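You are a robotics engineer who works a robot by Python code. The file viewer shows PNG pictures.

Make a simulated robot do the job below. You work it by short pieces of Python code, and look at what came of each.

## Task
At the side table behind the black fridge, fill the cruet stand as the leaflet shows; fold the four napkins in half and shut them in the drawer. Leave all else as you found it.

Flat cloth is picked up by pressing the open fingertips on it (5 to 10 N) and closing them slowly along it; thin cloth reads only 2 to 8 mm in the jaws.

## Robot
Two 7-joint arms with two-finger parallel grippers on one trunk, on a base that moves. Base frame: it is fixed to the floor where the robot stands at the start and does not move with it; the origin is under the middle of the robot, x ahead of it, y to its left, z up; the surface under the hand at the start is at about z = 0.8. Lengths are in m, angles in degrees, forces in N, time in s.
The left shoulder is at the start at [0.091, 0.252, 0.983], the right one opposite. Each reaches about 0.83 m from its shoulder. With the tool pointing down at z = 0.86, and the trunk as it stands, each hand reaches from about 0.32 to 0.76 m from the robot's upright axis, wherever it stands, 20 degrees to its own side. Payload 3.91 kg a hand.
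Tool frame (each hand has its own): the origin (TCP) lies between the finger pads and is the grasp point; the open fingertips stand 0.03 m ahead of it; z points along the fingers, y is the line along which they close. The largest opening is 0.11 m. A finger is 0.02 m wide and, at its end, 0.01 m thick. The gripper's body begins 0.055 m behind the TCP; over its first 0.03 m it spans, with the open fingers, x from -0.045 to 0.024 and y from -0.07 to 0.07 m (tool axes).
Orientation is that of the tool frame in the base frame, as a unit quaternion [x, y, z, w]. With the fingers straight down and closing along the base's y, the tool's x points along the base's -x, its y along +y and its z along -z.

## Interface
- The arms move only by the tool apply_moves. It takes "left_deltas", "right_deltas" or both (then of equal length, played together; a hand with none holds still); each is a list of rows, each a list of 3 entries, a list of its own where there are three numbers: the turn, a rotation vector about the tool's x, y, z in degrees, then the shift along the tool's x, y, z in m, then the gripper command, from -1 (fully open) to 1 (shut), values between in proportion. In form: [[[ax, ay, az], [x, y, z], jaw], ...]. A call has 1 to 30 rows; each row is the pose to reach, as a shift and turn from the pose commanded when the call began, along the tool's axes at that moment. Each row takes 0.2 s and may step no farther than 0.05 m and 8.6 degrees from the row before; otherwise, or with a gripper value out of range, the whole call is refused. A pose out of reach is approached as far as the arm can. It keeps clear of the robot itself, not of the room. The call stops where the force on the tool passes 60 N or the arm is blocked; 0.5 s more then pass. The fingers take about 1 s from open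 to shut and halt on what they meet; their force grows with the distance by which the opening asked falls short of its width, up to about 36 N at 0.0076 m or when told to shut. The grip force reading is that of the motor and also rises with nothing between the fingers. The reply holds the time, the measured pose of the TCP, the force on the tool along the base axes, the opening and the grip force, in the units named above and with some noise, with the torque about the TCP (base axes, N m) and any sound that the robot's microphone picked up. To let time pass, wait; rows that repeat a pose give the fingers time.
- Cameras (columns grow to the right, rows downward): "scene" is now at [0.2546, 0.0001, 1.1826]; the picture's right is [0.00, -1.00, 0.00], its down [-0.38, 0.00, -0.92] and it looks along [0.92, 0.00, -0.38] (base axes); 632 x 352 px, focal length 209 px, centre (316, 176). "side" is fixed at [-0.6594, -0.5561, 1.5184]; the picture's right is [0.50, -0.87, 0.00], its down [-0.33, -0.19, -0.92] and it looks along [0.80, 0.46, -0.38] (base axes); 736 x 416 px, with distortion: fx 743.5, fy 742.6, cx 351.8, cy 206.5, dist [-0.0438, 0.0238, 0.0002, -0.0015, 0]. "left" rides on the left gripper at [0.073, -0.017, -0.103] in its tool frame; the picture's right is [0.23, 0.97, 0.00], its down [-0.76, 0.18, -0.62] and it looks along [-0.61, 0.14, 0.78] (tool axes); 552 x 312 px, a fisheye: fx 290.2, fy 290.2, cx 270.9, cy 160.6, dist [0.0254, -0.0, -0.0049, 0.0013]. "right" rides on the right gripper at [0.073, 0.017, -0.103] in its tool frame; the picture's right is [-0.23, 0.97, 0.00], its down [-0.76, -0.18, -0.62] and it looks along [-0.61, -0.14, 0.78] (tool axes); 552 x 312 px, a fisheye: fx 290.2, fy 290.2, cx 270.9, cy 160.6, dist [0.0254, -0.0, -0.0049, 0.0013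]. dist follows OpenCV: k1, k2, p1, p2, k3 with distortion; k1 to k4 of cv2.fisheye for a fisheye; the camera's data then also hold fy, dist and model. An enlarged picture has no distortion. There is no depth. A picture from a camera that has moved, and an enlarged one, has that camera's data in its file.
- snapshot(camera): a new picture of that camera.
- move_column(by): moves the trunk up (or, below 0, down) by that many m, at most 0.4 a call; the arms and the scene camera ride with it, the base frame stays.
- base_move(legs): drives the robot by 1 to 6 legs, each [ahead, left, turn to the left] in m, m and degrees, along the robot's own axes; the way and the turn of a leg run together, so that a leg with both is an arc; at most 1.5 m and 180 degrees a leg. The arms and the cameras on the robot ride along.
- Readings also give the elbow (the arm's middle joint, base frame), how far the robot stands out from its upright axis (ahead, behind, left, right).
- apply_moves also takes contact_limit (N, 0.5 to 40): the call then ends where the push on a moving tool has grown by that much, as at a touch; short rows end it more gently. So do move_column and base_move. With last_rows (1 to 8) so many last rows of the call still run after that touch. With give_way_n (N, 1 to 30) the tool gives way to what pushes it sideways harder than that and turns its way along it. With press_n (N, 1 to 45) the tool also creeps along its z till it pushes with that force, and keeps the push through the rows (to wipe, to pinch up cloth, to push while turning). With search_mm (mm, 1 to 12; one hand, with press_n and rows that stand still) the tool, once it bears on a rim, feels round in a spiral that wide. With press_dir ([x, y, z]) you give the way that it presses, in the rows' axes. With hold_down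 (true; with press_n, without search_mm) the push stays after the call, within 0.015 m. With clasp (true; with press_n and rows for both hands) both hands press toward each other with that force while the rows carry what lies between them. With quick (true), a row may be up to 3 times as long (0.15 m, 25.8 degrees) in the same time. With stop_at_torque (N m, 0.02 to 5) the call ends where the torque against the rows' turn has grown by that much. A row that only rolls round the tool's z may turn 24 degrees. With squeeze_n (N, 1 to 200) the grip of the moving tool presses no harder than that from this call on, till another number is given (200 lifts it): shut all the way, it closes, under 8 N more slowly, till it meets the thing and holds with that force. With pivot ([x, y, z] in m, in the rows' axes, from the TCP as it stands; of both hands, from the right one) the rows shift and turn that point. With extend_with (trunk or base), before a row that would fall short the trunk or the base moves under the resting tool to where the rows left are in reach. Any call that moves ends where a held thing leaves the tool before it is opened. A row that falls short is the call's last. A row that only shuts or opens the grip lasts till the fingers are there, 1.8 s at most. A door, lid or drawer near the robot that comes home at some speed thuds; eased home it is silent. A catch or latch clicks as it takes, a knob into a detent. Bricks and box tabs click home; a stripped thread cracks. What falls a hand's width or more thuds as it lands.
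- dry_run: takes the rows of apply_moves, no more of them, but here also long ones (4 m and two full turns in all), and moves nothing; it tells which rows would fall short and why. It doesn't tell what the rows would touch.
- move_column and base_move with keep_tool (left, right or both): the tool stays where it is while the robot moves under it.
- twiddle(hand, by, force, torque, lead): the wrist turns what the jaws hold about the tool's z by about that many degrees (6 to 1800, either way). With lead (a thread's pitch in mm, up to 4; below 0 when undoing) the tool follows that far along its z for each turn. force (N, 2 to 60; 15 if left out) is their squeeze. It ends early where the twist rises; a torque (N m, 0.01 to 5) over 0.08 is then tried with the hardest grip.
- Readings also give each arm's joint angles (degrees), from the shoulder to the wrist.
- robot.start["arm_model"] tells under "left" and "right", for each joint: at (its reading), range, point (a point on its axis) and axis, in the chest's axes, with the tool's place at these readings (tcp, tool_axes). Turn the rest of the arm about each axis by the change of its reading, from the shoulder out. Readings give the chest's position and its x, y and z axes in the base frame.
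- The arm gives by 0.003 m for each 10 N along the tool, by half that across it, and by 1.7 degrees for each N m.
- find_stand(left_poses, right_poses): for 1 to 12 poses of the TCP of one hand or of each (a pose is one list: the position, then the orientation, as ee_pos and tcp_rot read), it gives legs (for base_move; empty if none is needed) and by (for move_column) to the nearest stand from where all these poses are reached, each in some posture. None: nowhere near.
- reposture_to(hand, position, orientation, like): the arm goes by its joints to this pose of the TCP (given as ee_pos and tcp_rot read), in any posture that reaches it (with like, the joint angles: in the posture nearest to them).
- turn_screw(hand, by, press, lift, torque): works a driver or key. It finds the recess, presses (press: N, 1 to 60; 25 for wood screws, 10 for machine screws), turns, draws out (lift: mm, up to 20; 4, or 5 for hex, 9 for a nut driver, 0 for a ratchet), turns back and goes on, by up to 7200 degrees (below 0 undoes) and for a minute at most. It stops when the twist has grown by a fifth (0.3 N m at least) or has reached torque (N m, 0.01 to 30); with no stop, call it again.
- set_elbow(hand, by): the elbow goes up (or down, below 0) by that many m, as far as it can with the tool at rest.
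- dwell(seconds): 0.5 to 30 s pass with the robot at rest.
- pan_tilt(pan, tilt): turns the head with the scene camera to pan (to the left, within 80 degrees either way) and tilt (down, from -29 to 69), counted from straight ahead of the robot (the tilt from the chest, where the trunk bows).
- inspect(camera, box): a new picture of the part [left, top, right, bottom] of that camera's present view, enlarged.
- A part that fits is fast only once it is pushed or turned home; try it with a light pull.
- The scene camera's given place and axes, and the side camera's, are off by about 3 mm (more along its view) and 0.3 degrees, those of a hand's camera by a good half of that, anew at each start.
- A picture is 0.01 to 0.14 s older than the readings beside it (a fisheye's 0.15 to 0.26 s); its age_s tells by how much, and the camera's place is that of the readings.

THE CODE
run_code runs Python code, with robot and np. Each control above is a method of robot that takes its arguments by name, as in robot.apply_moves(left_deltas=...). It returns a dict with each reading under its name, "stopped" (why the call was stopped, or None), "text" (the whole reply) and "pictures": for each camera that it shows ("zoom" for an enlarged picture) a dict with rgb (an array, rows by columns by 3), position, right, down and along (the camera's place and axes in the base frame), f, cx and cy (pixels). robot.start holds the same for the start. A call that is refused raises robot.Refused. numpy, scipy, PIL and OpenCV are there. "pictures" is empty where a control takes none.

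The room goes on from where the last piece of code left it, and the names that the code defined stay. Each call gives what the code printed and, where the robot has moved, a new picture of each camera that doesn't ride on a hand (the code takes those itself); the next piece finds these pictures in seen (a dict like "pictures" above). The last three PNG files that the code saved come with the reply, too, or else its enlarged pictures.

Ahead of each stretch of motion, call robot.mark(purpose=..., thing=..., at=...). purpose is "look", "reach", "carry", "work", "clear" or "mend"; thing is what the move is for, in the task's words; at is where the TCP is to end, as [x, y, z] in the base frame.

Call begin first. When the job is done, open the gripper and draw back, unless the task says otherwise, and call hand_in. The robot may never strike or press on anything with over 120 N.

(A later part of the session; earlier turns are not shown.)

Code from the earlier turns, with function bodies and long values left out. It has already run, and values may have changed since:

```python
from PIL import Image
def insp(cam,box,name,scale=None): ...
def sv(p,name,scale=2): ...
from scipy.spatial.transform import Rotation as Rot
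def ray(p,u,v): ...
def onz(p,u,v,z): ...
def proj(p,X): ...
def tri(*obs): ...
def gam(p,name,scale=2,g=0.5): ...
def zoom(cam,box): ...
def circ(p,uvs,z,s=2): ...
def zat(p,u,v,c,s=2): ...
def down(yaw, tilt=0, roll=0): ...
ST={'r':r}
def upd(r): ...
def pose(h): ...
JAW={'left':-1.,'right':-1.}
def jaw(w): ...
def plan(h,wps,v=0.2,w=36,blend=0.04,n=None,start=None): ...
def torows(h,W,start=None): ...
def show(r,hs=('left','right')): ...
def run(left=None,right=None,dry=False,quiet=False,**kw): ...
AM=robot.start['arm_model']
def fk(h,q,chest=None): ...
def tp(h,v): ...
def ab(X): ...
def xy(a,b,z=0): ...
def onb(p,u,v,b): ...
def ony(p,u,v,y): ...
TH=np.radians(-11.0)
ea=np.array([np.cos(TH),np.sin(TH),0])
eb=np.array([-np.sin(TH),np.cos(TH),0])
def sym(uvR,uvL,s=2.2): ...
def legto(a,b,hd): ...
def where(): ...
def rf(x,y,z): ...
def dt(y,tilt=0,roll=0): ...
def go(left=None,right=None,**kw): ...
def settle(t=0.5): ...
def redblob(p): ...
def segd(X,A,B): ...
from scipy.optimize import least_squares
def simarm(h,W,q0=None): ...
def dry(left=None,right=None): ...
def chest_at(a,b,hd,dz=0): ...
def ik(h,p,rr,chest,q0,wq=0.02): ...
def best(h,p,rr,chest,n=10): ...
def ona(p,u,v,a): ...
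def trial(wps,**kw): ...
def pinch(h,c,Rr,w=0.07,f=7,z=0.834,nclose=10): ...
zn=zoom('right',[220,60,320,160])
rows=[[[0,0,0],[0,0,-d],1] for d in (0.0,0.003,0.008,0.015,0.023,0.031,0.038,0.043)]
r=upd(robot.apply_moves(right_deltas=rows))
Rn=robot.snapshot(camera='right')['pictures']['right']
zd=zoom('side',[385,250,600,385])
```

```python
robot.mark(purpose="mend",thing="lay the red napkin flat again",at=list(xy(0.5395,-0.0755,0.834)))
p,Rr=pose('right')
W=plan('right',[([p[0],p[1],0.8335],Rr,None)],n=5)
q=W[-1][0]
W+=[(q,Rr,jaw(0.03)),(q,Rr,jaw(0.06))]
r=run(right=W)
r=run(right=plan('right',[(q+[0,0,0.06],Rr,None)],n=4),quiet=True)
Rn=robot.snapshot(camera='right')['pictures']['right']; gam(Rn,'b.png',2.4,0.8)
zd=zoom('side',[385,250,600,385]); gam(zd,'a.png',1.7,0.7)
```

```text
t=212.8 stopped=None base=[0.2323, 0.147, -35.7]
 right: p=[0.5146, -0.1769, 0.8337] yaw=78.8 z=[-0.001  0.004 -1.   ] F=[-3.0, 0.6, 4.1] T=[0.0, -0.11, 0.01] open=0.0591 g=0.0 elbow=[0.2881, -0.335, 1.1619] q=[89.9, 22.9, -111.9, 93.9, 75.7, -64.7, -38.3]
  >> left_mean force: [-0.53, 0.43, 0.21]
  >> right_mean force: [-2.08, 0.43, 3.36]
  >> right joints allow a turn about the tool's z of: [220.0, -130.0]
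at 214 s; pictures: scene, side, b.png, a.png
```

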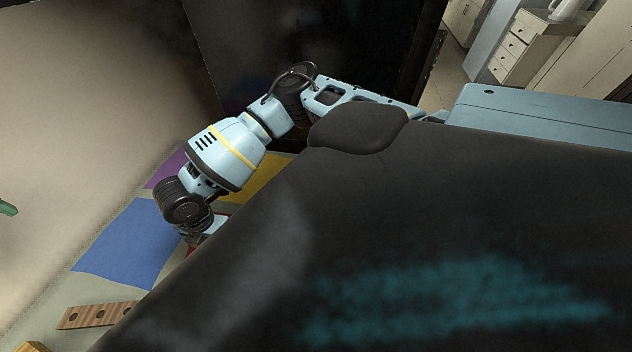

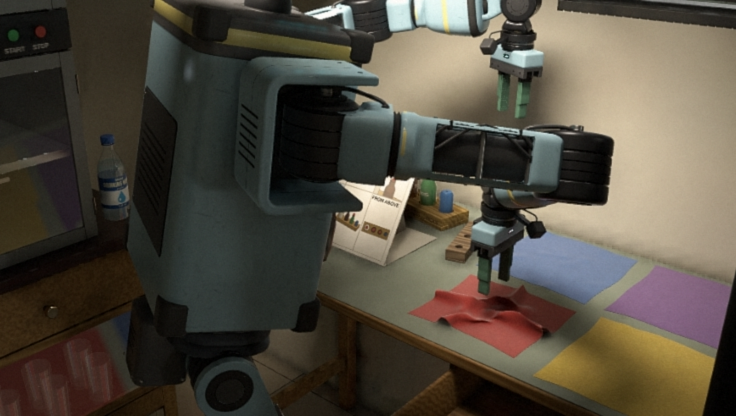

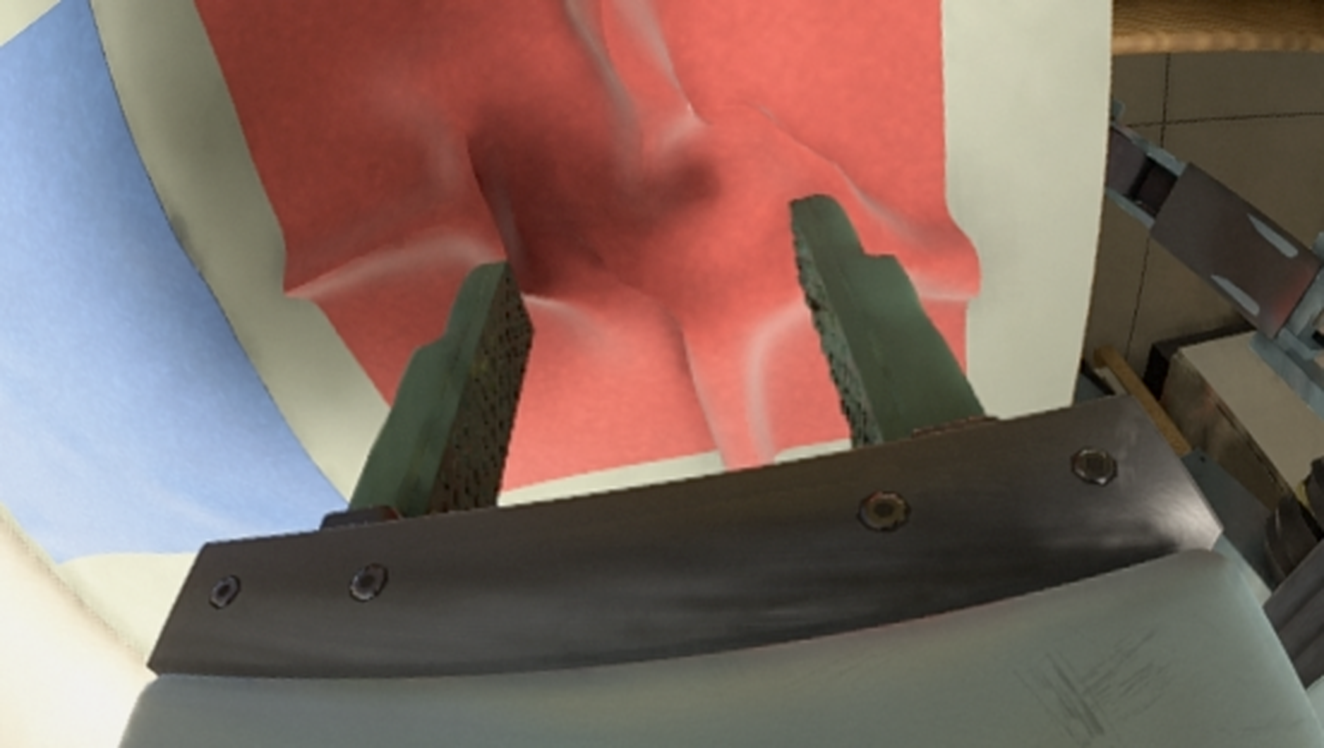

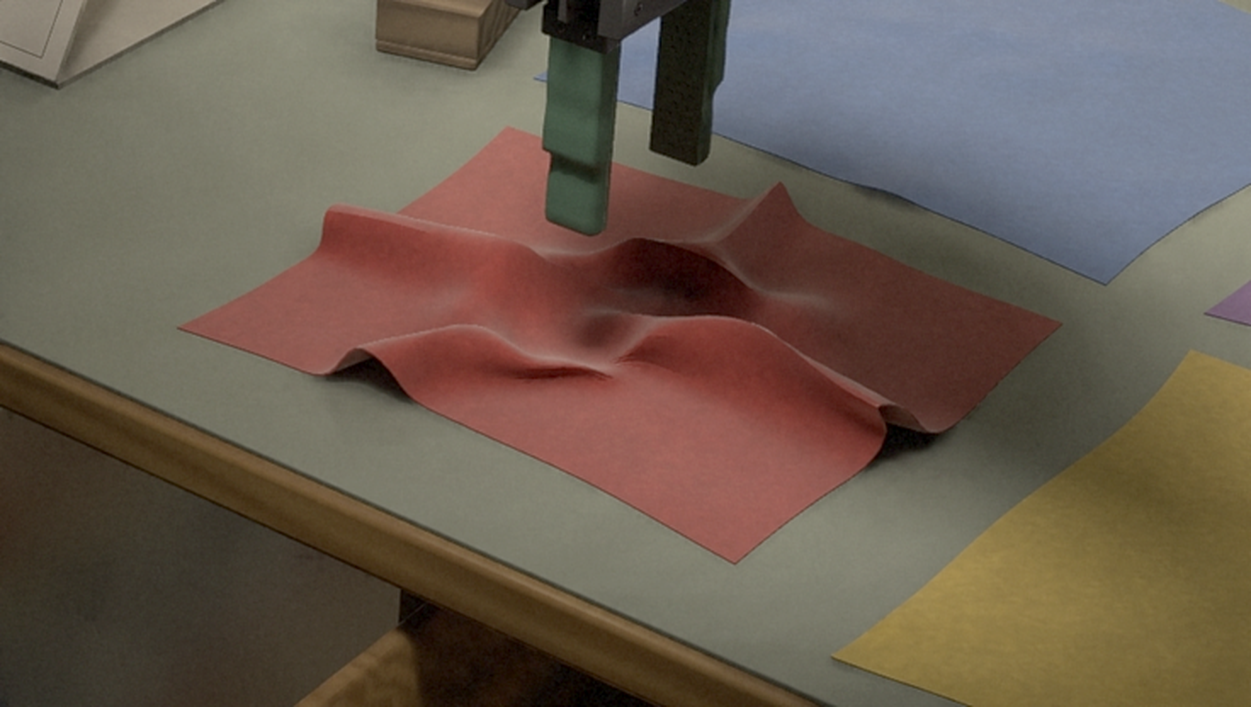

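```python
where()
p=robot.snapshot(camera='side')['pictures']['side']; gam(p,'side.png',2,1.0)
p=robot.snapshot(camera='scene')['pictures']['scene']; gam(p,'scene.png',2,1.0)
p=robot.snapshot(camera='right')['pictures']['right']; gam(p,'right.png',2,1.0)
```

```text
axis [0.2    0.1886] hd -24.7 chest [0.1994 0.187  1.2449] out [0.63, 0.28, 0.37, 0.44]
  left tcp [0.7601 0.0362 1.1498] sh [0.3231 0.4074 1.2406] el [0.6398 0.3159 1.2955] wr [0.76   0.0352 1.3398]
  right tcp [ 0.54   -0.076   0.8932] sh [ 0.1111 -0.0499  1.2406] el [ 0.3425 -0.2862  1.1926] wr [ 0.5403 -0.0758  1.0835]
at 214 s; pictures: side.png, scene.png, right.png
```

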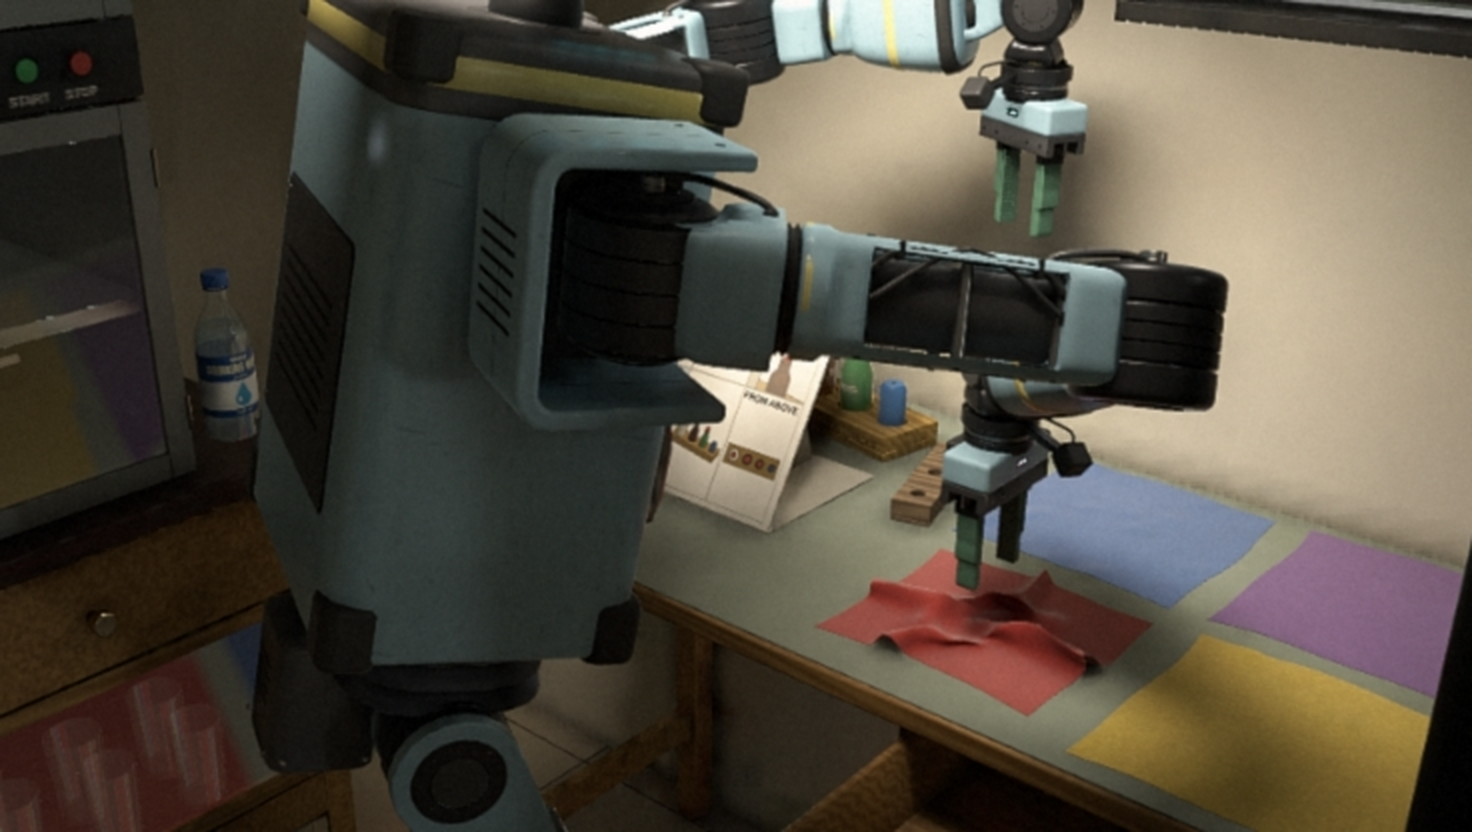

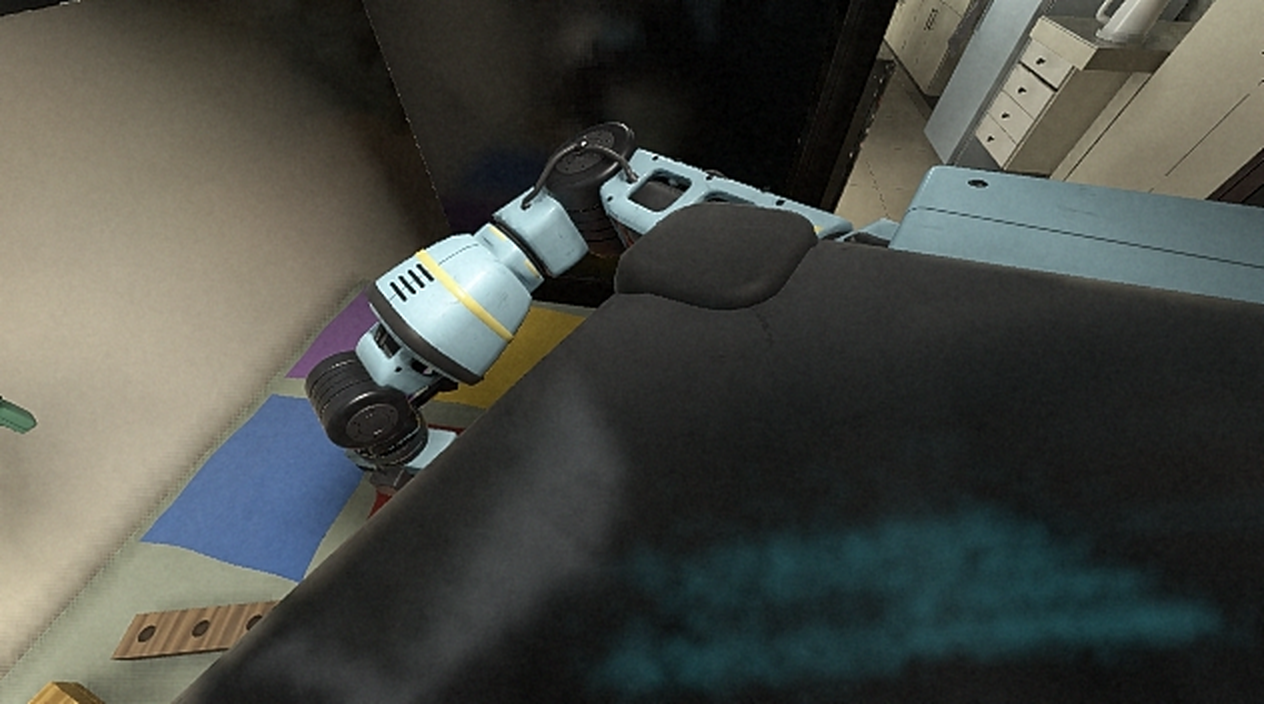

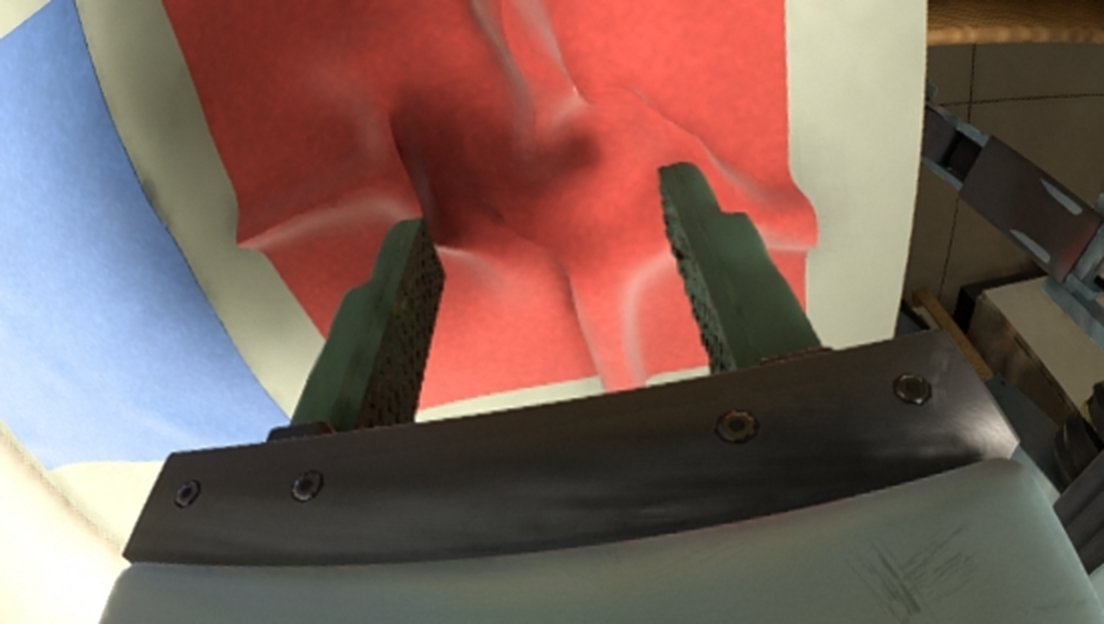

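```python
import time
print(AM['left']['range'],AM['right']['range'])
def marg(h,q):
    rg=np.array(AM[h]['range'],float); return min((q-rg[:,0]).min(),(rg[:,1]-q).min())
def ikm(h,p,rr,chest,q0):
    """IK that keeps away from joint limits and the fridge"""
    rg=np.array(AM[h]['range'],float); mid=rg.mean(1); half=(rg[:,1]-rg[:,0])/2
    def f(x):
        t,Rt,P=fk(h,x,chest); m=np.minimum(x-rg[:,0],rg[:,1]-x)
        return np.r_[(t-p)*1000,(Rot.from_matrix(Rt)*rr.inv()).as_rotvec()*300,0.3*np.exp(-m/12)]
    o=least_squares(f,np.clip(q0,rg[:,0]+1e-3,rg[:,1]-1e-3),bounds=(rg[:,0],rg[:,1]),max_nfev=60)
    return o.x,np.abs(o.fun[:6]).max()
S=0.095
def poses(sb=-0.075):
    return {'left':[('pick',xy(0.54,sb+S,0.834)),('lift',xy(0.54,sb+S,0.97)),('d0',xy(0.365,-0.261+S,0.83)),('d1',xy(0.18,-0.261+S,0.70))],
            'right':[('pick',xy(0.54,sb-S,0.834)),('lift',xy(0.54,sb-S,0.97)),('d0',xy(0.365,-0.261-S,0.83)),('d1',xy(0.18,-0.261-S,0.70))]}
Q0={'left':np.array([60,20,-60,80,60,-60,0.]),'right':np.array([60,20,-60,80,60,-60,0.])}
t0=time.time()
for st in [(0.03,0.05,-15,-0.12),(0.03,0.05,-45,-0.12),(0.03,0.05,-32,-0.12),(0.0,0.0,-30,-0.12),(-0.04,-0.05,-22,-0.12),(-0.04,-0.05,-22,-0.2)]:
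    ch=chest_at(*st); print(st)
    for h,yw in (('left',-90),('right',90)):
        q=Q0[h]; s=''
        for nm,p in poses()[h]:
            q,e=ikm(h,p,dt(yw),ch,q); el=ab(fk(h,q,ch)[2][3])
            print('   ',h,nm,'e%.0f m%.0f'%(e,marg(h,q)),q.round(0),el.round(2))
print(time.time()-t0)
```

```text
[[-66.0, 170.0], [-23.0, 147.0], [-147.0, 147.0], [2.0, 144.0], [-164.0, 164.0], [-115.0, 115.0], [-172.0, 172.0]] [[-66.0, 170.0], [-23.0, 147.0], [-147.0, 147.0], [2.0, 144.0], [-164.0, 164.0], [-115.0, 115.0], [-172.0, 172.0]]
(0.03, 0.05, -15, -0.12)
    left pick e0 m23 [ 96.  27. -81.  95.  74. -92.  -8.] [0.47 0.32 1.02]
    left lift e0 m20 [117.  28. -86.  97.  93. -95.  -6.] [0.48 0.32 1.13]
    left d0 e0 m17 [104.  -6. -96.  88.  80. -85.  20.] [0.44 0.13 1.05]
    left d1 e0 m6 [  71.  -17. -101.   89.   49.  -92.   34.] [0.33 0.1  0.9 ]
    right pick e0 m25 [ 99.  19. -82.  80.  75. -90. -45.] [ 0.3  -0.37  1.03]
    right lift e0 m17 [114.  20. -82.  82.  89. -98. -43.] [ 0.31 -0.37  1.12]
    right d0 e0 m27 [ 99.  63. -88. 117.  78. -82. -51.] [ 0.11 -0.53  1.07]
    right d1 e0 m12 [ 68.  81. -93. 132.  48. -62. -42.] [-0.01 -0.54  1.05]
(0.03, 0.05, -45, -0.12)
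    left pick e0 m19 [ 90.  73. -81. 125.  77. -83.   7.] [0.55 0.33 1.07]
    left lift e0 m17 [118.  75. -86. 127.  96. -96.   8.] [0.55 0.33 1.13]
    left d0 e0 m27 [ 109.   29. -102.  117.   79.  -79.   45.] [0.56 0.07 1.08]
    left d1 e0 m26 [  87.    3. -109.  108.   58.  -81.   67.] [ 0.45 -0.03  0.95]
    right pick e27 m0 [103. -23. -90.  42.  79. -82. -69.] [ 0.21 -0.26  1.06]
    right lift e24 m0 [120. -23. -90.  43.  95. -89. -69.] [ 0.21 -0.26  1.14]
    right d0 e0 m36 [109.  17. -98.  83.  86. -79. -67.] [ 0.08 -0.45  1.08]
    right d1 e0 m33 [  90.   42. -102.  111.   62.  -72.  -59.] [-0.08 -0.48  1.  ]
(0.03, 0.05, -32, -0.12)
    left pick e0 m25 [ 92.  52. -78. 113.  75. -90.   2.] [0.52 0.33 1.03]
    left lift e0 m18 [114.  53. -82. 115.  93. -97.   4.] [0.53 0.33 1.12]
    left d0 e0 m36 [ 110.   13. -102.  105.   82.  -79.   35.] [0.51 0.1  1.08]
    left d1 e0 m17 [  83.   -6. -107.   99.   57.  -84.   54.] [0.41 0.03 0.94]
    right pick e0 m14 [105.  -9. -93.  51.  84. -83. -61.] [ 0.26 -0.29  1.06]
    right lift e0 m15 [118.  -8. -87.  54.  92. -94. -60.] [ 0.26 -0.3   1.14]
    right d0 e0 m35 [107.  36. -97.  99.  82. -80. -58.] [ 0.09 -0.49  1.08]
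    right d1 e0 m22 [ 83.  59. -98. 122.  56. -70. -52.] [-0.06 -0.51  1.01]
(0.0, 0.0, -30, -0.12)
    left pick e0 m26 [ 90.  57. -75. 111.  75. -89.  -7.] [0.47 0.32 1.04]
    left lift e0 m15 [ 109.   58.  -76.  113.   91. -100.   -5.] [0.48 0.32 1.11]
    left d0 e0 m32 [106.  21. -98. 111.  79. -83.  31.] [0.5  0.11 1.07]
    left d1 e0 m25 [  83.    2. -107.  109.   55.  -85.   53.] [0.41 0.03 0.94]
    right pick e0 m3 [104. -20. -91.  35.  82. -84. -65.] [ 0.25 -0.27  1.06]
    right lift e0 m5 [117. -18. -83.  39.  86. -96. -63.] [ 0.25 -0.28  1.13]
    right d0 e0 m32 [105.  31. -94.  98.  81. -83. -52.] [ 0.11 -0.52  1.06]
    right d1 e0 m21 [  84.   52. -100.  123.   54.  -73.  -42.] [-0.03 -0.56  1.  ]
(-0.04, -0.05, -22, -0.12)
    left pick e0 m25 [ 92.  49. -75.  98.  76. -90. -21.] [0.4  0.3  1.03]
    left lift e0 m15 [ 110.   51.  -77.  100.   89. -100.  -19.] [0.41 0.3  1.11]
    left d0 e0 m35 [ 108.   21. -100.  107.   81.  -80.   19.] [0.44 0.13 1.08]
    left d1 e0 m30 [  86.    7. -109.  113.   55.  -83.   45.] [0.38 0.06 0.95]
    right pick e2 m0 [104. -23. -90.  22.  83. -83. -66.] [ 0.25 -0.27  1.06]
    right lift e0 m1 [119. -22. -88.  25.  91. -94. -65.] [ 0.25 -0.27  1.14]
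    right d0 e0 m38 [ 111.   31. -102.   99.   85.  -77.  -43.] [ 0.14 -0.55  1.09]
    right d1 e0 m19 [  85.   50. -103.  125.   53.  -74.  -29.] [ 0.02 -0.6   0.99]
(-0.04, -0.05, -22, -0.2)
    left pick e0 m17 [107.  53. -73. 106.  83. -98. -17.] [0.42 0.3  0.99]
    left lift e0 m12 [ 135.   52.  -86.  101.  101. -103.  -17.] [0.42 0.3  1.09]
    left d0 e0 m30 [ 129.   22. -100.  114.   93.  -81.   23.] [0.46 0.12 1.07]
    left d1 e0 m20 [ 107.    3. -108.  124.   67.  -84.   57.] [0.42 0.02 0.94]
    right pick e0 m8 [122. -15. -93.  42.  92. -88. -55.] [ 0.27 -0.32  1.03]
    right lift e0 m4 [137. -19. -94.  32. 105. -98. -60.] [ 0.26 -0.3   1.11]
    right d0 e0 m35 [ 131.   33. -104.  107.   95.  -80.  -40.] [ 0.15 -0.57  1.07]
    right d1 e0 m6 [ 107.   53. -107.  138.   62.  -78.  -22.] [ 0.04 -0.62  0.97]
9.385709524154663
at 214 s; pictures: none, as the robot has not moved
```

```python
def evalst(st,verbose=False):
    ch=chest_at(*st); ms=[];els=[];la=0
    for h,yw in (('left',-90),('right',90)):
        q=np.array([95,45,-80,110,75,-88,0.]) if h=='left' else np.array([100,0,-90,60,80,-85,-55.])
        for nm,p in poses()[h]:
            q,e=ikm(h,p,dt(yw),ch,q); el=ab(fk(h,q,ch)[2][3])
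            ms.append(marg(h,q)-e)
            if h=='right': els.append(np.hypot(max(0,0.01-el[0]),el[1]+0.575))
            else: la=max(la,el[0])
            if verbose: print('   ',h,nm,'e%.0f m%.0f'%(e,marg(h,q)),q.round(0),el.round(2))
    a,b,hd,_=st; Rz=Rot.from_euler('z',-hd,degrees=True)
    c=Rz.apply([0.089-a,-0.08-b,0]); k=Rz.apply([0.055-a,-0.261-b,0])
    return min(ms),min(els),la,c[:2].round(3),k[:2].round(3)
t0=time.time()
for st in [(0.05,0.08,-35,-0.12),(0.05,0.08,-35,-0.06),(0.05,0.08,-35,0),(0.07,0.09,-35,-0.08),(0.07,0.09,-38,-0.08),(0.07,0.07,-38,-0.08),(0.09,0.11,-38,-0.08),(0.05,0.06,-35,-0.08),(0.06,0.08,-33,-0.1)]:
    print(st,evalst(st))
print(time.time()-t0)
```

```text
(0.05, 0.08, -35, -0.12) (np.float64(12.99903545051504), np.float64(0.11064548104651234), np.float64(0.5659655557560309), array([ 0.124, -0.109]), array([ 0.2  , -0.276]))
(0.05, 0.08, -35, -0.06) (np.float64(10.579697810838141), np.float64(0.1382295568874644), np.float64(0.5550758878866899), array([ 0.124, -0.109]), array([ 0.2  , -0.276]))
(0.05, 0.08, -35, 0) (np.float64(-6.917753524306288), np.float64(0.17287910280580115), np.float64(0.5366393749159087), array([ 0.124, -0.109]), array([ 0.2  , -0.276]))
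(0.07, 0.09, -35, -0.08) (np.float64(10.314422196940562), np.float64(0.12537448257509987), np.float64(0.5813280885875727), array([ 0.113, -0.128]), array([ 0.189, -0.296]))
(0.07, 0.09, -38, -0.08) (np.float64(12.465617730692928), np.float64(0.14024184133115897), np.float64(0.5889272688305515), array([ 0.12 , -0.122]), array([ 0.204, -0.286]))
(0.07, 0.07, -38, -0.08) (np.float64(11.678729629250757), np.float64(0.11917459206740538), np.float64(0.5841608668830495), array([ 0.107, -0.107]), array([ 0.192, -0.27 ]))
(0.09, 0.11, -38, -0.08) (np.float64(8.080720493473656), np.float64(0.14635706565364648), np.float64(0.6125113738601099), array([ 0.116, -0.15 ]), array([ 0.201, -0.314]))
(0.05, 0.06, -35, -0.08) (np.float64(11.055782621674496), np.float64(0.1100035357293706), np.float64(0.5541797126191895), array([ 0.112, -0.092]), array([ 0.188, -0.26 ]))
(0.06, 0.08, -33, -0.1) (np.float64(11.238675658180355), np.float64(0.10720539967482484), np.float64(0.5676436077552549), array([ 0.111, -0.118]), array([ 0.182, -0.289]))
17.089599132537842
at 214 s; pictures: none, as the robot has not moved
```

```python
zs=zoom('side',[400,265,585,365]); gam(zs,'z1.png',1.5,0.8)
pr=robot.snapshot(camera='right')['pictures']['right']; gam(pr,'z2.png',2,0.8)
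print(zs['rgb'].shape)
import cv2
def topview(p,a0=0.38,a1=0.98,b0=0.15,b1=-0.55,z=0.801,res=0.001):
    A=np.arange(a1,a0,-res);B=np.arange(b0,b1,-res)
    AA,BB=np.meshgrid(A,B,indexing='ij')
    X=AA[...,None]*np.array(xy(1,0,0))+BB[...,None]*np.array(xy(0,1,0)); X[...,2]=z
    return X
```

```text
(416, 736, 3)
at 214 s; pictures: z1.png, z2.png
```

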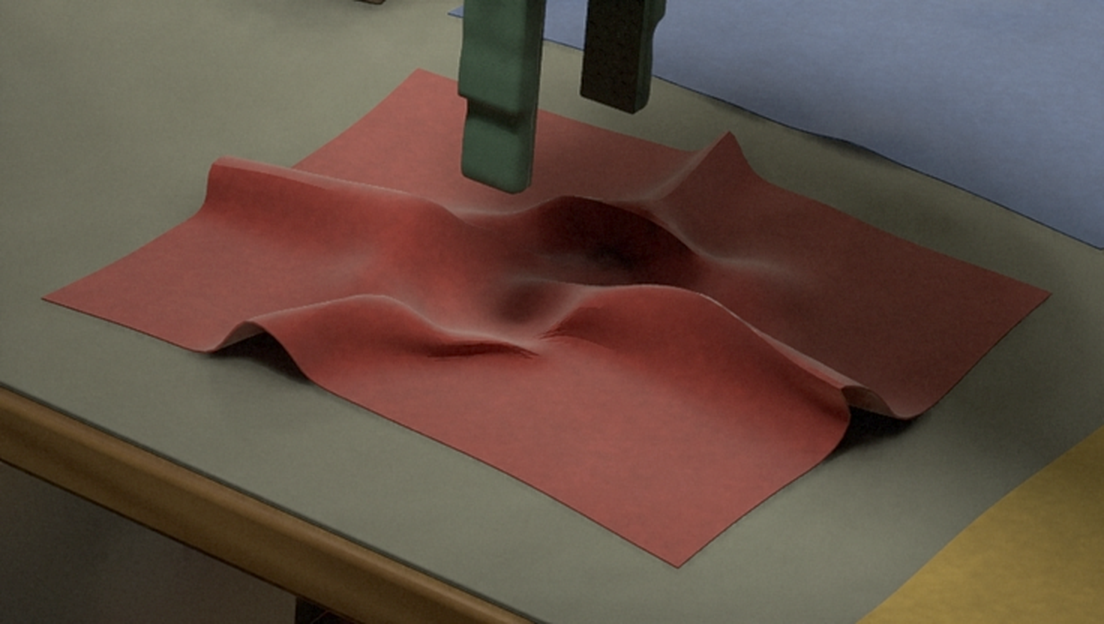

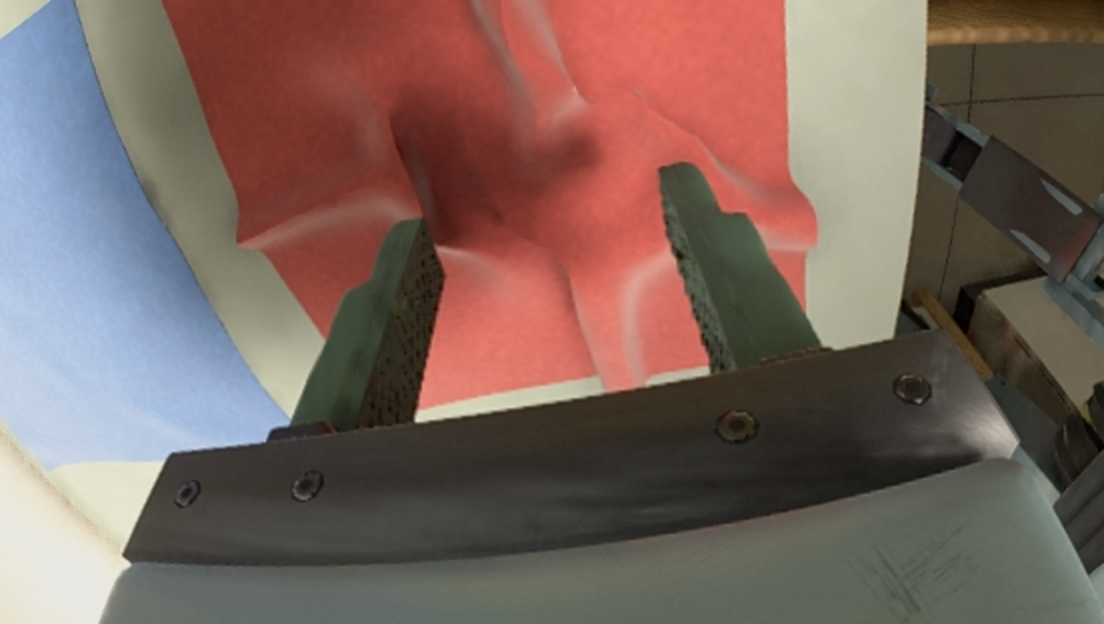

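```python
for nm,(u,v) in dict(NL=(42,298),FL=(418,69),FR=(1050,294),NR=(678,568),Lfoot=(190,214),Rfoot1=(828,457),Rfoot2=(910,417)).items():
    print(nm,ab(onz(zs,u/1.5,v/1.5,0.801)))
print('Lapex',ab(onb(zs,216/1.5,158/1.5,0.04)),'Rapex',ab(onb(zs,845/1.5,387/1.5,-0.19)))
print('tri L',ab(onb(pr,622/2,385/2,0.04)))
def topview(p,name,a0=0.38,a1=0.98,b0=0.15,b1=-0.55,z=0.801,res=0.001,g=0.8,grid=0.05):
    A=np.arange(a1,a0,-res);B=np.arange(b0,b1,-res)
    AA,BB=np.meshgrid(A,B,indexing='ij')
    X=AA[...,None]*ea+BB[...,None]*eb; X[...,2]=z
    uv=proj(p,X.reshape(-1,3)).reshape(len(A),len(B),2).astype(np.float32)
    ok=((X-np.array(p['position']))@np.array(p['along']))>0.01
    uv[~ok]=-10
    im=cv2.remap(np.ascontiguousarray(p['rgb']),uv[...,0],uv[...,1],cv2.INTER_CUBIC)
    im=(255*(im/255.)**g).astype(np.uint8)
    if grid:
        ov=im.copy()
        for a in np.arange(np.ceil(a0/grid)*grid,a1,grid):
            y=int(round((a1-a)/res)); cv2.line(ov,(0,y),(im.shape[1],y),(255,255,255),1); cv2.putText(im,'%.2f'%a,(2,y-2),0,0.4,(255,255,0),1)
        for b in np.arange(np.ceil(b1/grid)*grid,b0,grid):
            x=int(round((b0-b)/res)); cv2.line(ov,(x,0),(x,im.shape[0]),(255,255,255),1); cv2.putText(im,'%.2f'%b,(x+2,12),0,0.4,(255,255,0),1)
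        im=cv2.addWeighted(im,0.8,ov,0.2,0)
    Image.fromarray(im).save(name); return im
topview(zs,'t1.png',0.39,0.70,0.09,-0.24,res=0.0005); topview(pr,'t2.png',0.39,0.70,0.09,-0.24,res=0.0005);
```

```text
NL [0.4379 0.0426 0.801 ]
FL [0.6478 0.0372 0.801 ]
FR [ 0.6495 -0.1969  0.801 ]
NR [ 0.4376 -0.1843  0.801 ]
Lfoot [0.5124 0.0383 0.801 ]
Rfoot1 [ 0.518  -0.1889  0.801 ]
Rfoot2 [ 0.5542 -0.197   0.801 ]
Lapex [0.5112 0.1401 0.8145] Rapex [ 0.5484 -0.087   0.8239]
tri L [0.5115 0.1402 0.8114]
at 214 s; pictures: t1.png, t2.png
```

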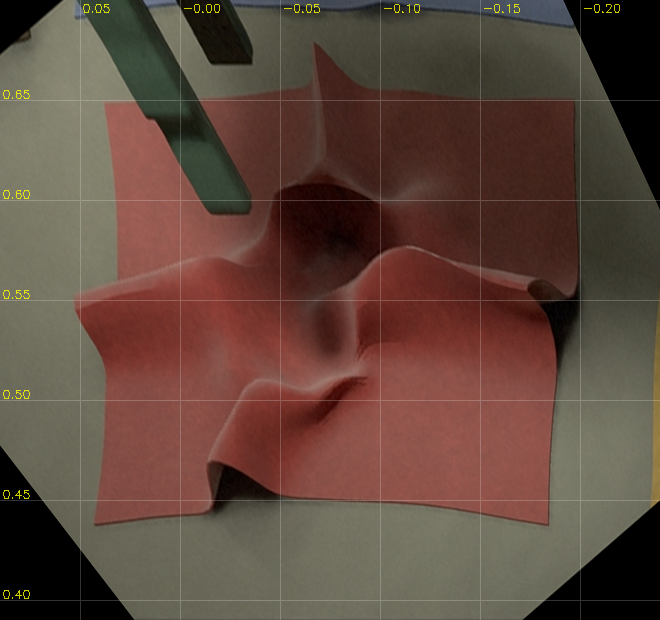

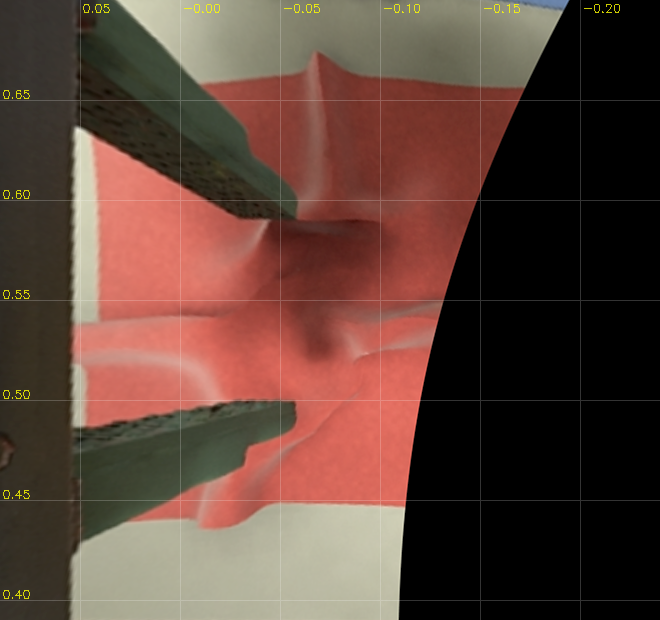

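```python
robot.mark(purpose='reach',thing='red napkin',at=[float(x) for x in xy(0.543,-0.165,0.834)])
def legs_to(pts):
    x,y,h=ST['r']['robot x, y, heading']; L=[]
    for a,b,hd in pts:
        T=xy(a,b); dh=hd+np.degrees(TH)-h
        d=Rot.from_euler('z',-(h+dh/2),degrees=True).apply(T-np.array([x,y,0]))
        k=1 if abs(dh)<1e-3 else np.radians(dh/2)/np.sin(np.radians(dh/2))
        L.append([float(d[0]*k),float(d[1]*k),float(dh)]); x,y,h=T[0],T[1],h+dh
    return L
L=legs_to([(0.08,0.14,-32),(0.05,0.08,-35)]); print(L)
r=upd(robot.base_move(legs=L)); show(r); where()
```

```text
[[-0.0825590514539756, -0.09983454910029115, -7.299999999999997], [0.00810056976549582, -0.06659886631324104, -3.0]]
t=216.8 stopped=None base=[0.0619, 0.0707, -46.4]
 left: p=[0.5321, -0.2758, 1.1499] yaw=-46.0 z=[ 0.001  0.006 -1.   ] F=[-0.5, 0.5, 0.2] T=[-0.07, -0.08, 0.0] open=0.0498 g=0.0 elbow=[0.5219, 0.029, 1.2952] q=[111.7, 13.8, -88.5, 60.8, 96.2, -98.0, 47.6]
 right: p=[0.2866, -0.3006, 0.8926] yaw=68.5 z=[-0.001  0.004 -1.   ] F=[-0.3, 0.1, -0.4] T=[-0.01, -0.04, 0.01] open=0.0596 g=0.1 elbow=[0.026, -0.4239, 1.1922] q=[95.2, 25.4, -108.5, 99.9, 79.7, -70.1, -37.4]
axis [0.0473 0.0812] hd -35.4 chest [0.0502 0.0791 1.2448] out [0.63, 0.28, 0.37, 0.44]
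  left tcp [ 0.5749 -0.1692  1.1499] sh [0.2114 0.2739 1.2406] el [0.5066 0.1272 1.2954] wr [ 0.5746 -0.1705  1.3395]
  right tcp [ 0.3387 -0.2404  0.8926] sh [-0.079  -0.1381  1.2404] el [ 0.1064 -0.412   1.1922] wr [ 0.3388 -0.2408  1.0827]
at 217 s; pictures: scene, side
```

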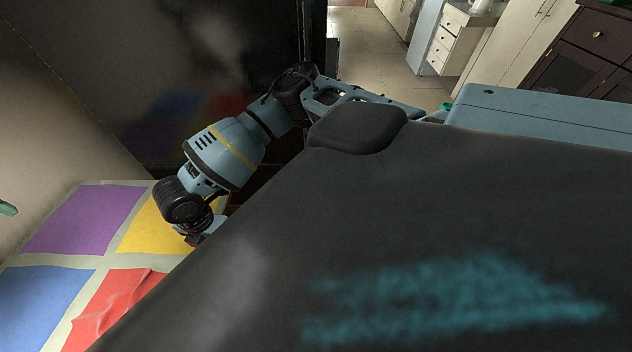

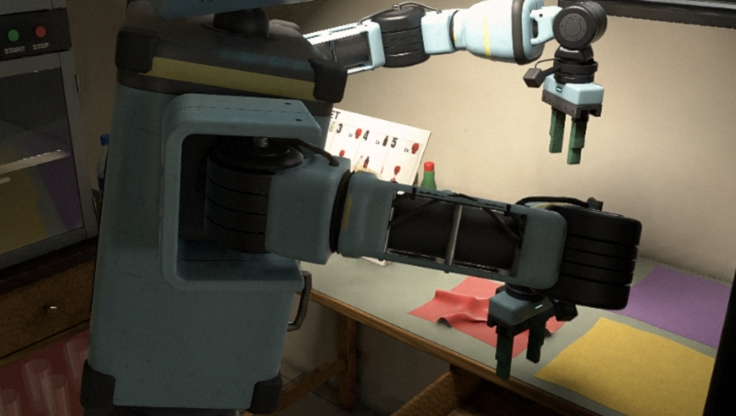

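```python
r=upd(robot.move_column(by=-0.085,keep_tool='right')); show(r); where()
r=upd(robot.pan_tilt(pan=5,tilt=42))
print(r['chest axes'],r['chest position'],chest_at(0.0473,0.0812,-35.4,-0.085))
Wl=plan('left',[(xy(0.543,0.01,0.95),dt(-90),jaw(0.06)),(xy(0.543,0.01,0.845),None,None)])
Wr=plan('right',[(xy(0.50,-0.18,0.90),dt(90),jaw(0.06)),(xy(0.543,-0.165,0.88),None,None),(xy(0.543,-0.165,0.845),None,None)])
for h,W in (('left',Wl),('right',Wr)):
    for q,e,el in simarm(h,W)[::2]: print(h,q.round(0),round(e,1),el.round(2))
run(left=Wl,right=Wr,dry=True)
```

```text
t=218.7 stopped=None base=[0.0617, 0.0706, -46.4]
 left: p=[0.5328, -0.2756, 1.0664] yaw=-46.1 z=[-0.001  0.003 -1.   ] F=[-0.4, 0.5, 0.4] T=[-0.06, -0.06, 0.0] open=0.0498 g=0.1 elbow=[0.56, 0.005, 1.1319] q=[111.0, 15.1, -60.9, 74.5, 76.9, -115.3, 55.3]
 right: p=[0.2865, -0.3008, 0.8936] yaw=68.5 z=[-0.001  0.004 -1.   ] F=[-0.2, 0.4, -0.5] T=[-0.06, -0.03, 0.0] open=0.0596 g=0.1 elbow=[0.0301, -0.4659, 1.131] q=[114.2, 30.5, -99.0, 114.5, 84.6, -81.5, -30.2]
axis [0.0471 0.0811] hd -35.4 chest [0.085  0.0552 1.1544] out [0.63, 0.29, 0.39, 0.46]
  left tcp [ 0.5756 -0.1689  1.0664] sh [0.2449 0.2508 1.1456] el [0.5485 0.1119 1.1319] wr [ 0.5757 -0.1691  1.2564]
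  right tcp [ 0.3386 -0.2406  0.8936] sh [-0.0455 -0.1611  1.1456] el [ 0.1184 -0.452   1.1317] wr [ 0.3388 -0.2411  1.0843]
[[0.6226, -0.6488, -0.4375], [0.7215, 0.6924, 0.0], [0.3029, -0.3157, 0.8992]] [0.094, 0.038, 1.1545] (array([0.0814, 0.0502, 1.1585]), array([[ 0.6443,  0.7242,  0.2459],
       [-0.6766,  0.6896, -0.2583],
       [-0.3566, -0.    ,  0.9342]]))
left [ 110.   17.  -61.   78.   78. -115.   54.] 0.0 [0.55 0.12 1.13]
left [ 106.   24.  -61.   89.   79. -114.   45.] 0.0 [0.56 0.16 1.1 ]
left [ 101.   32.  -61.  100.   80. -112.   35.] 0.0 [0.57 0.21 1.08]
left [  97.   40.  -61.  109.   81. -110.   23.] 0.0 [0.57 0.26 1.07]
left [  92.   47.  -62.  116.   79. -106.   12.] 0.0 [0.56 0.3  1.06]
left [ 85.  48. -66. 116.  72. -99.   7.] 0.0 [0.55 0.32 1.03]
left [ 82.  48. -68. 114.  68. -95.   6.] 0.0 [0.55 0.32 1.02]
right [114.  28. -99. 111.  85. -82. -32.] 0.0 [ 0.13 -0.44  1.13]
right [114.  17. -98.  98.  87. -82. -39.] 0.0 [ 0.18 -0.41  1.13]
right [113.   6. -96.  80.  89. -83. -50.] 0.0 [ 0.23 -0.36  1.13]
right [110.  -6. -97.  59.  88. -82. -60.] 0.0 [ 0.26 -0.3   1.11]
right [107.  -9. -98.  53.  87. -79. -62.] 0.0 [ 0.26 -0.28  1.09]
every row is in reach
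at 220 s; pictures: scene, side
```

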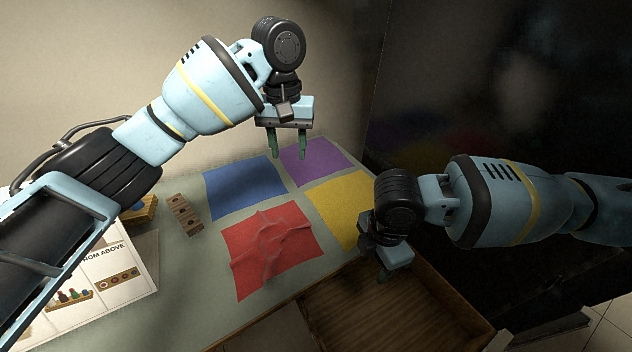

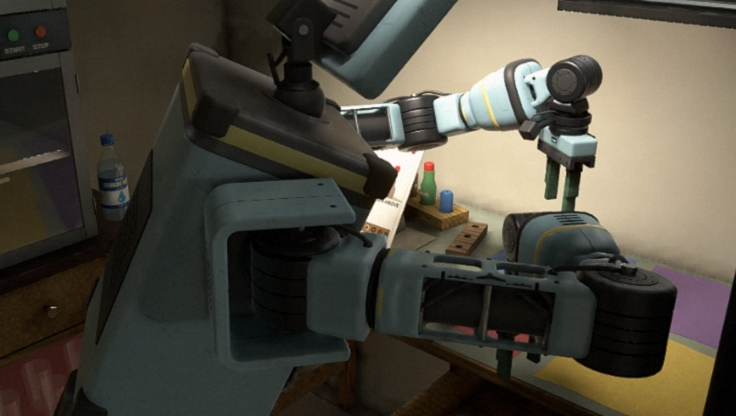

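```python
ps=seen['scene']; print('leaflet corner',ab(onz(ps,160,292,0.80)))
Wl=plan('left',[(xy(0.543,0.01,0.96),dt(-90),jaw(0.06)),(xy(0.543,0.01,0.90),None,None)],v=0.16)
Wr=plan('right',[(xy(0.50,-0.18,0.905),dt(90),jaw(0.06)),(xy(0.543,-0.165,0.90),None,None)],n=len(Wl))
r=go(left=Wl,right=Wr); where()
```

```text
leaflet corner [0.5517 0.1975 0.8   ]
t=223.1 stopped=None base=[0.0617, 0.0706, -46.4]
 left: p=[0.5342, -0.0931, 0.9001] yaw=-100.8 z=[ 0.004  0.001 -1.   ] F=[-0.2, 0.5, 0.1] T=[-0.06, -0.04, 0.0] open=0.0588 g=0.0 elbow=[0.617, 0.2041, 1.0879] q=[100.4, 51.1, -81.3, 117.1, 79.5, -91.5, 10.5]
 right: p=[0.5018, -0.2655, 0.8997] yaw=78.7 z=[-0.003 -0.003 -1.   ] F=[-0.3, 0.0, -0.4] T=[0.01, -0.05, 0.0] open=0.0596 g=0.1 elbow=[0.203, -0.3329, 1.1201] q=[111.6, -7.6, -94.3, 56.6, 88.4, -84.8, -60.4]
  >> left joints allow a turn about the tool's z of: [180.0, -160.0]
  >> right joints allow a turn about the tool's z of: [230.0, -110.0]
axis [0.0471 0.0811] hd -35.4 chest [0.0849 0.0553 1.1549] out [0.6, 0.29, 0.56, 0.31]
  left tcp [0.5421 0.0105 0.9001] sh [0.2448 0.2509 1.1461] el [0.5671 0.3178 1.0884] wr [0.541  0.0103 1.0902]
  right tcp [ 0.5432 -0.1649  0.8997] sh [-0.0456 -0.161   1.1462] el [ 0.2624 -0.288   1.1194] wr [ 0.5438 -0.1647  1.0895]
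at 223 s; pictures: scene, side
```

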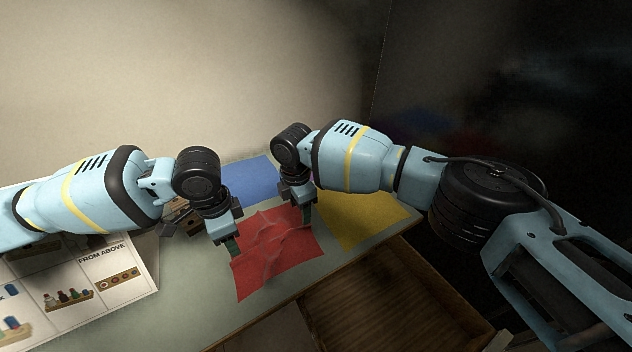

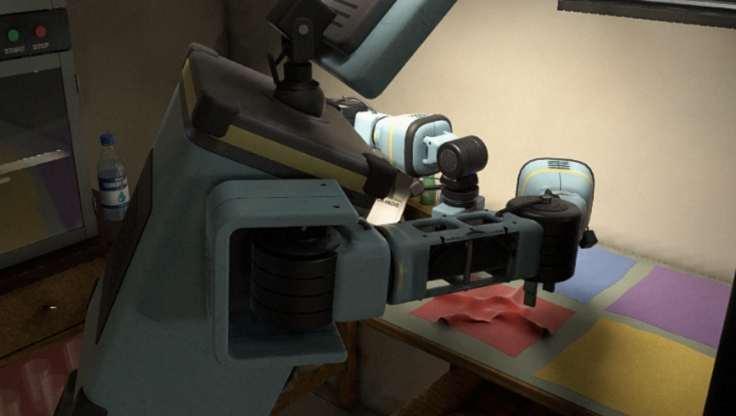

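```python
r=upd(robot.set_elbow(hand='left',by=0.06)); show(r,['left']); where()
pl=robot.snapshot(camera='left')['pictures']['left']; pr=robot.snapshot(camera='right')['pictures']['right']
A=topview(pl,'t1.png',0.39,0.70,0.12,-0.27,res=0.0007); B=topview(pr,'t2.png',0.39,0.70,0.12,-0.27,res=0.0007)
Image.fromarray(np.hstack([A,B])).save('t1.png')
Image.fromarray(np.hstack([pl['rgb'],pr['rgb']])).save('t2.png')
```

```text
t=224.4 stopped=None base=[0.0618, 0.0706, -46.4]
 left: p=[0.5345, -0.0928, 0.9003] yaw=-100.7 z=[ 0.004  0.001 -1.   ] F=[-0.2, 0.7, 0.2] T=[-0.09, -0.03, 0.0] open=0.0588 g=0.1 elbow=[0.622, 0.196, 1.1532] q=[120.1, 50.5, -104.8, 117.2, 86.6, -78.7, 12.2]
axis [0.0472 0.0811] hd -35.4 chest [0.0852 0.0548 1.1532] out [0.6, 0.29, 0.56, 0.31]
  left tcp [0.5424 0.0109 0.9003] sh [0.2451 0.2504 1.1444] el [0.5737 0.3103 1.1533] wr [0.5412 0.01   1.0901]
  right tcp [ 0.5431 -0.1648  0.8997] sh [-0.0453 -0.1616  1.1444] el [ 0.263  -0.2888  1.1238] wr [ 0.5434 -0.1643  1.0898]
at 224 s; pictures: scene, side, t1.png, t2.png
```

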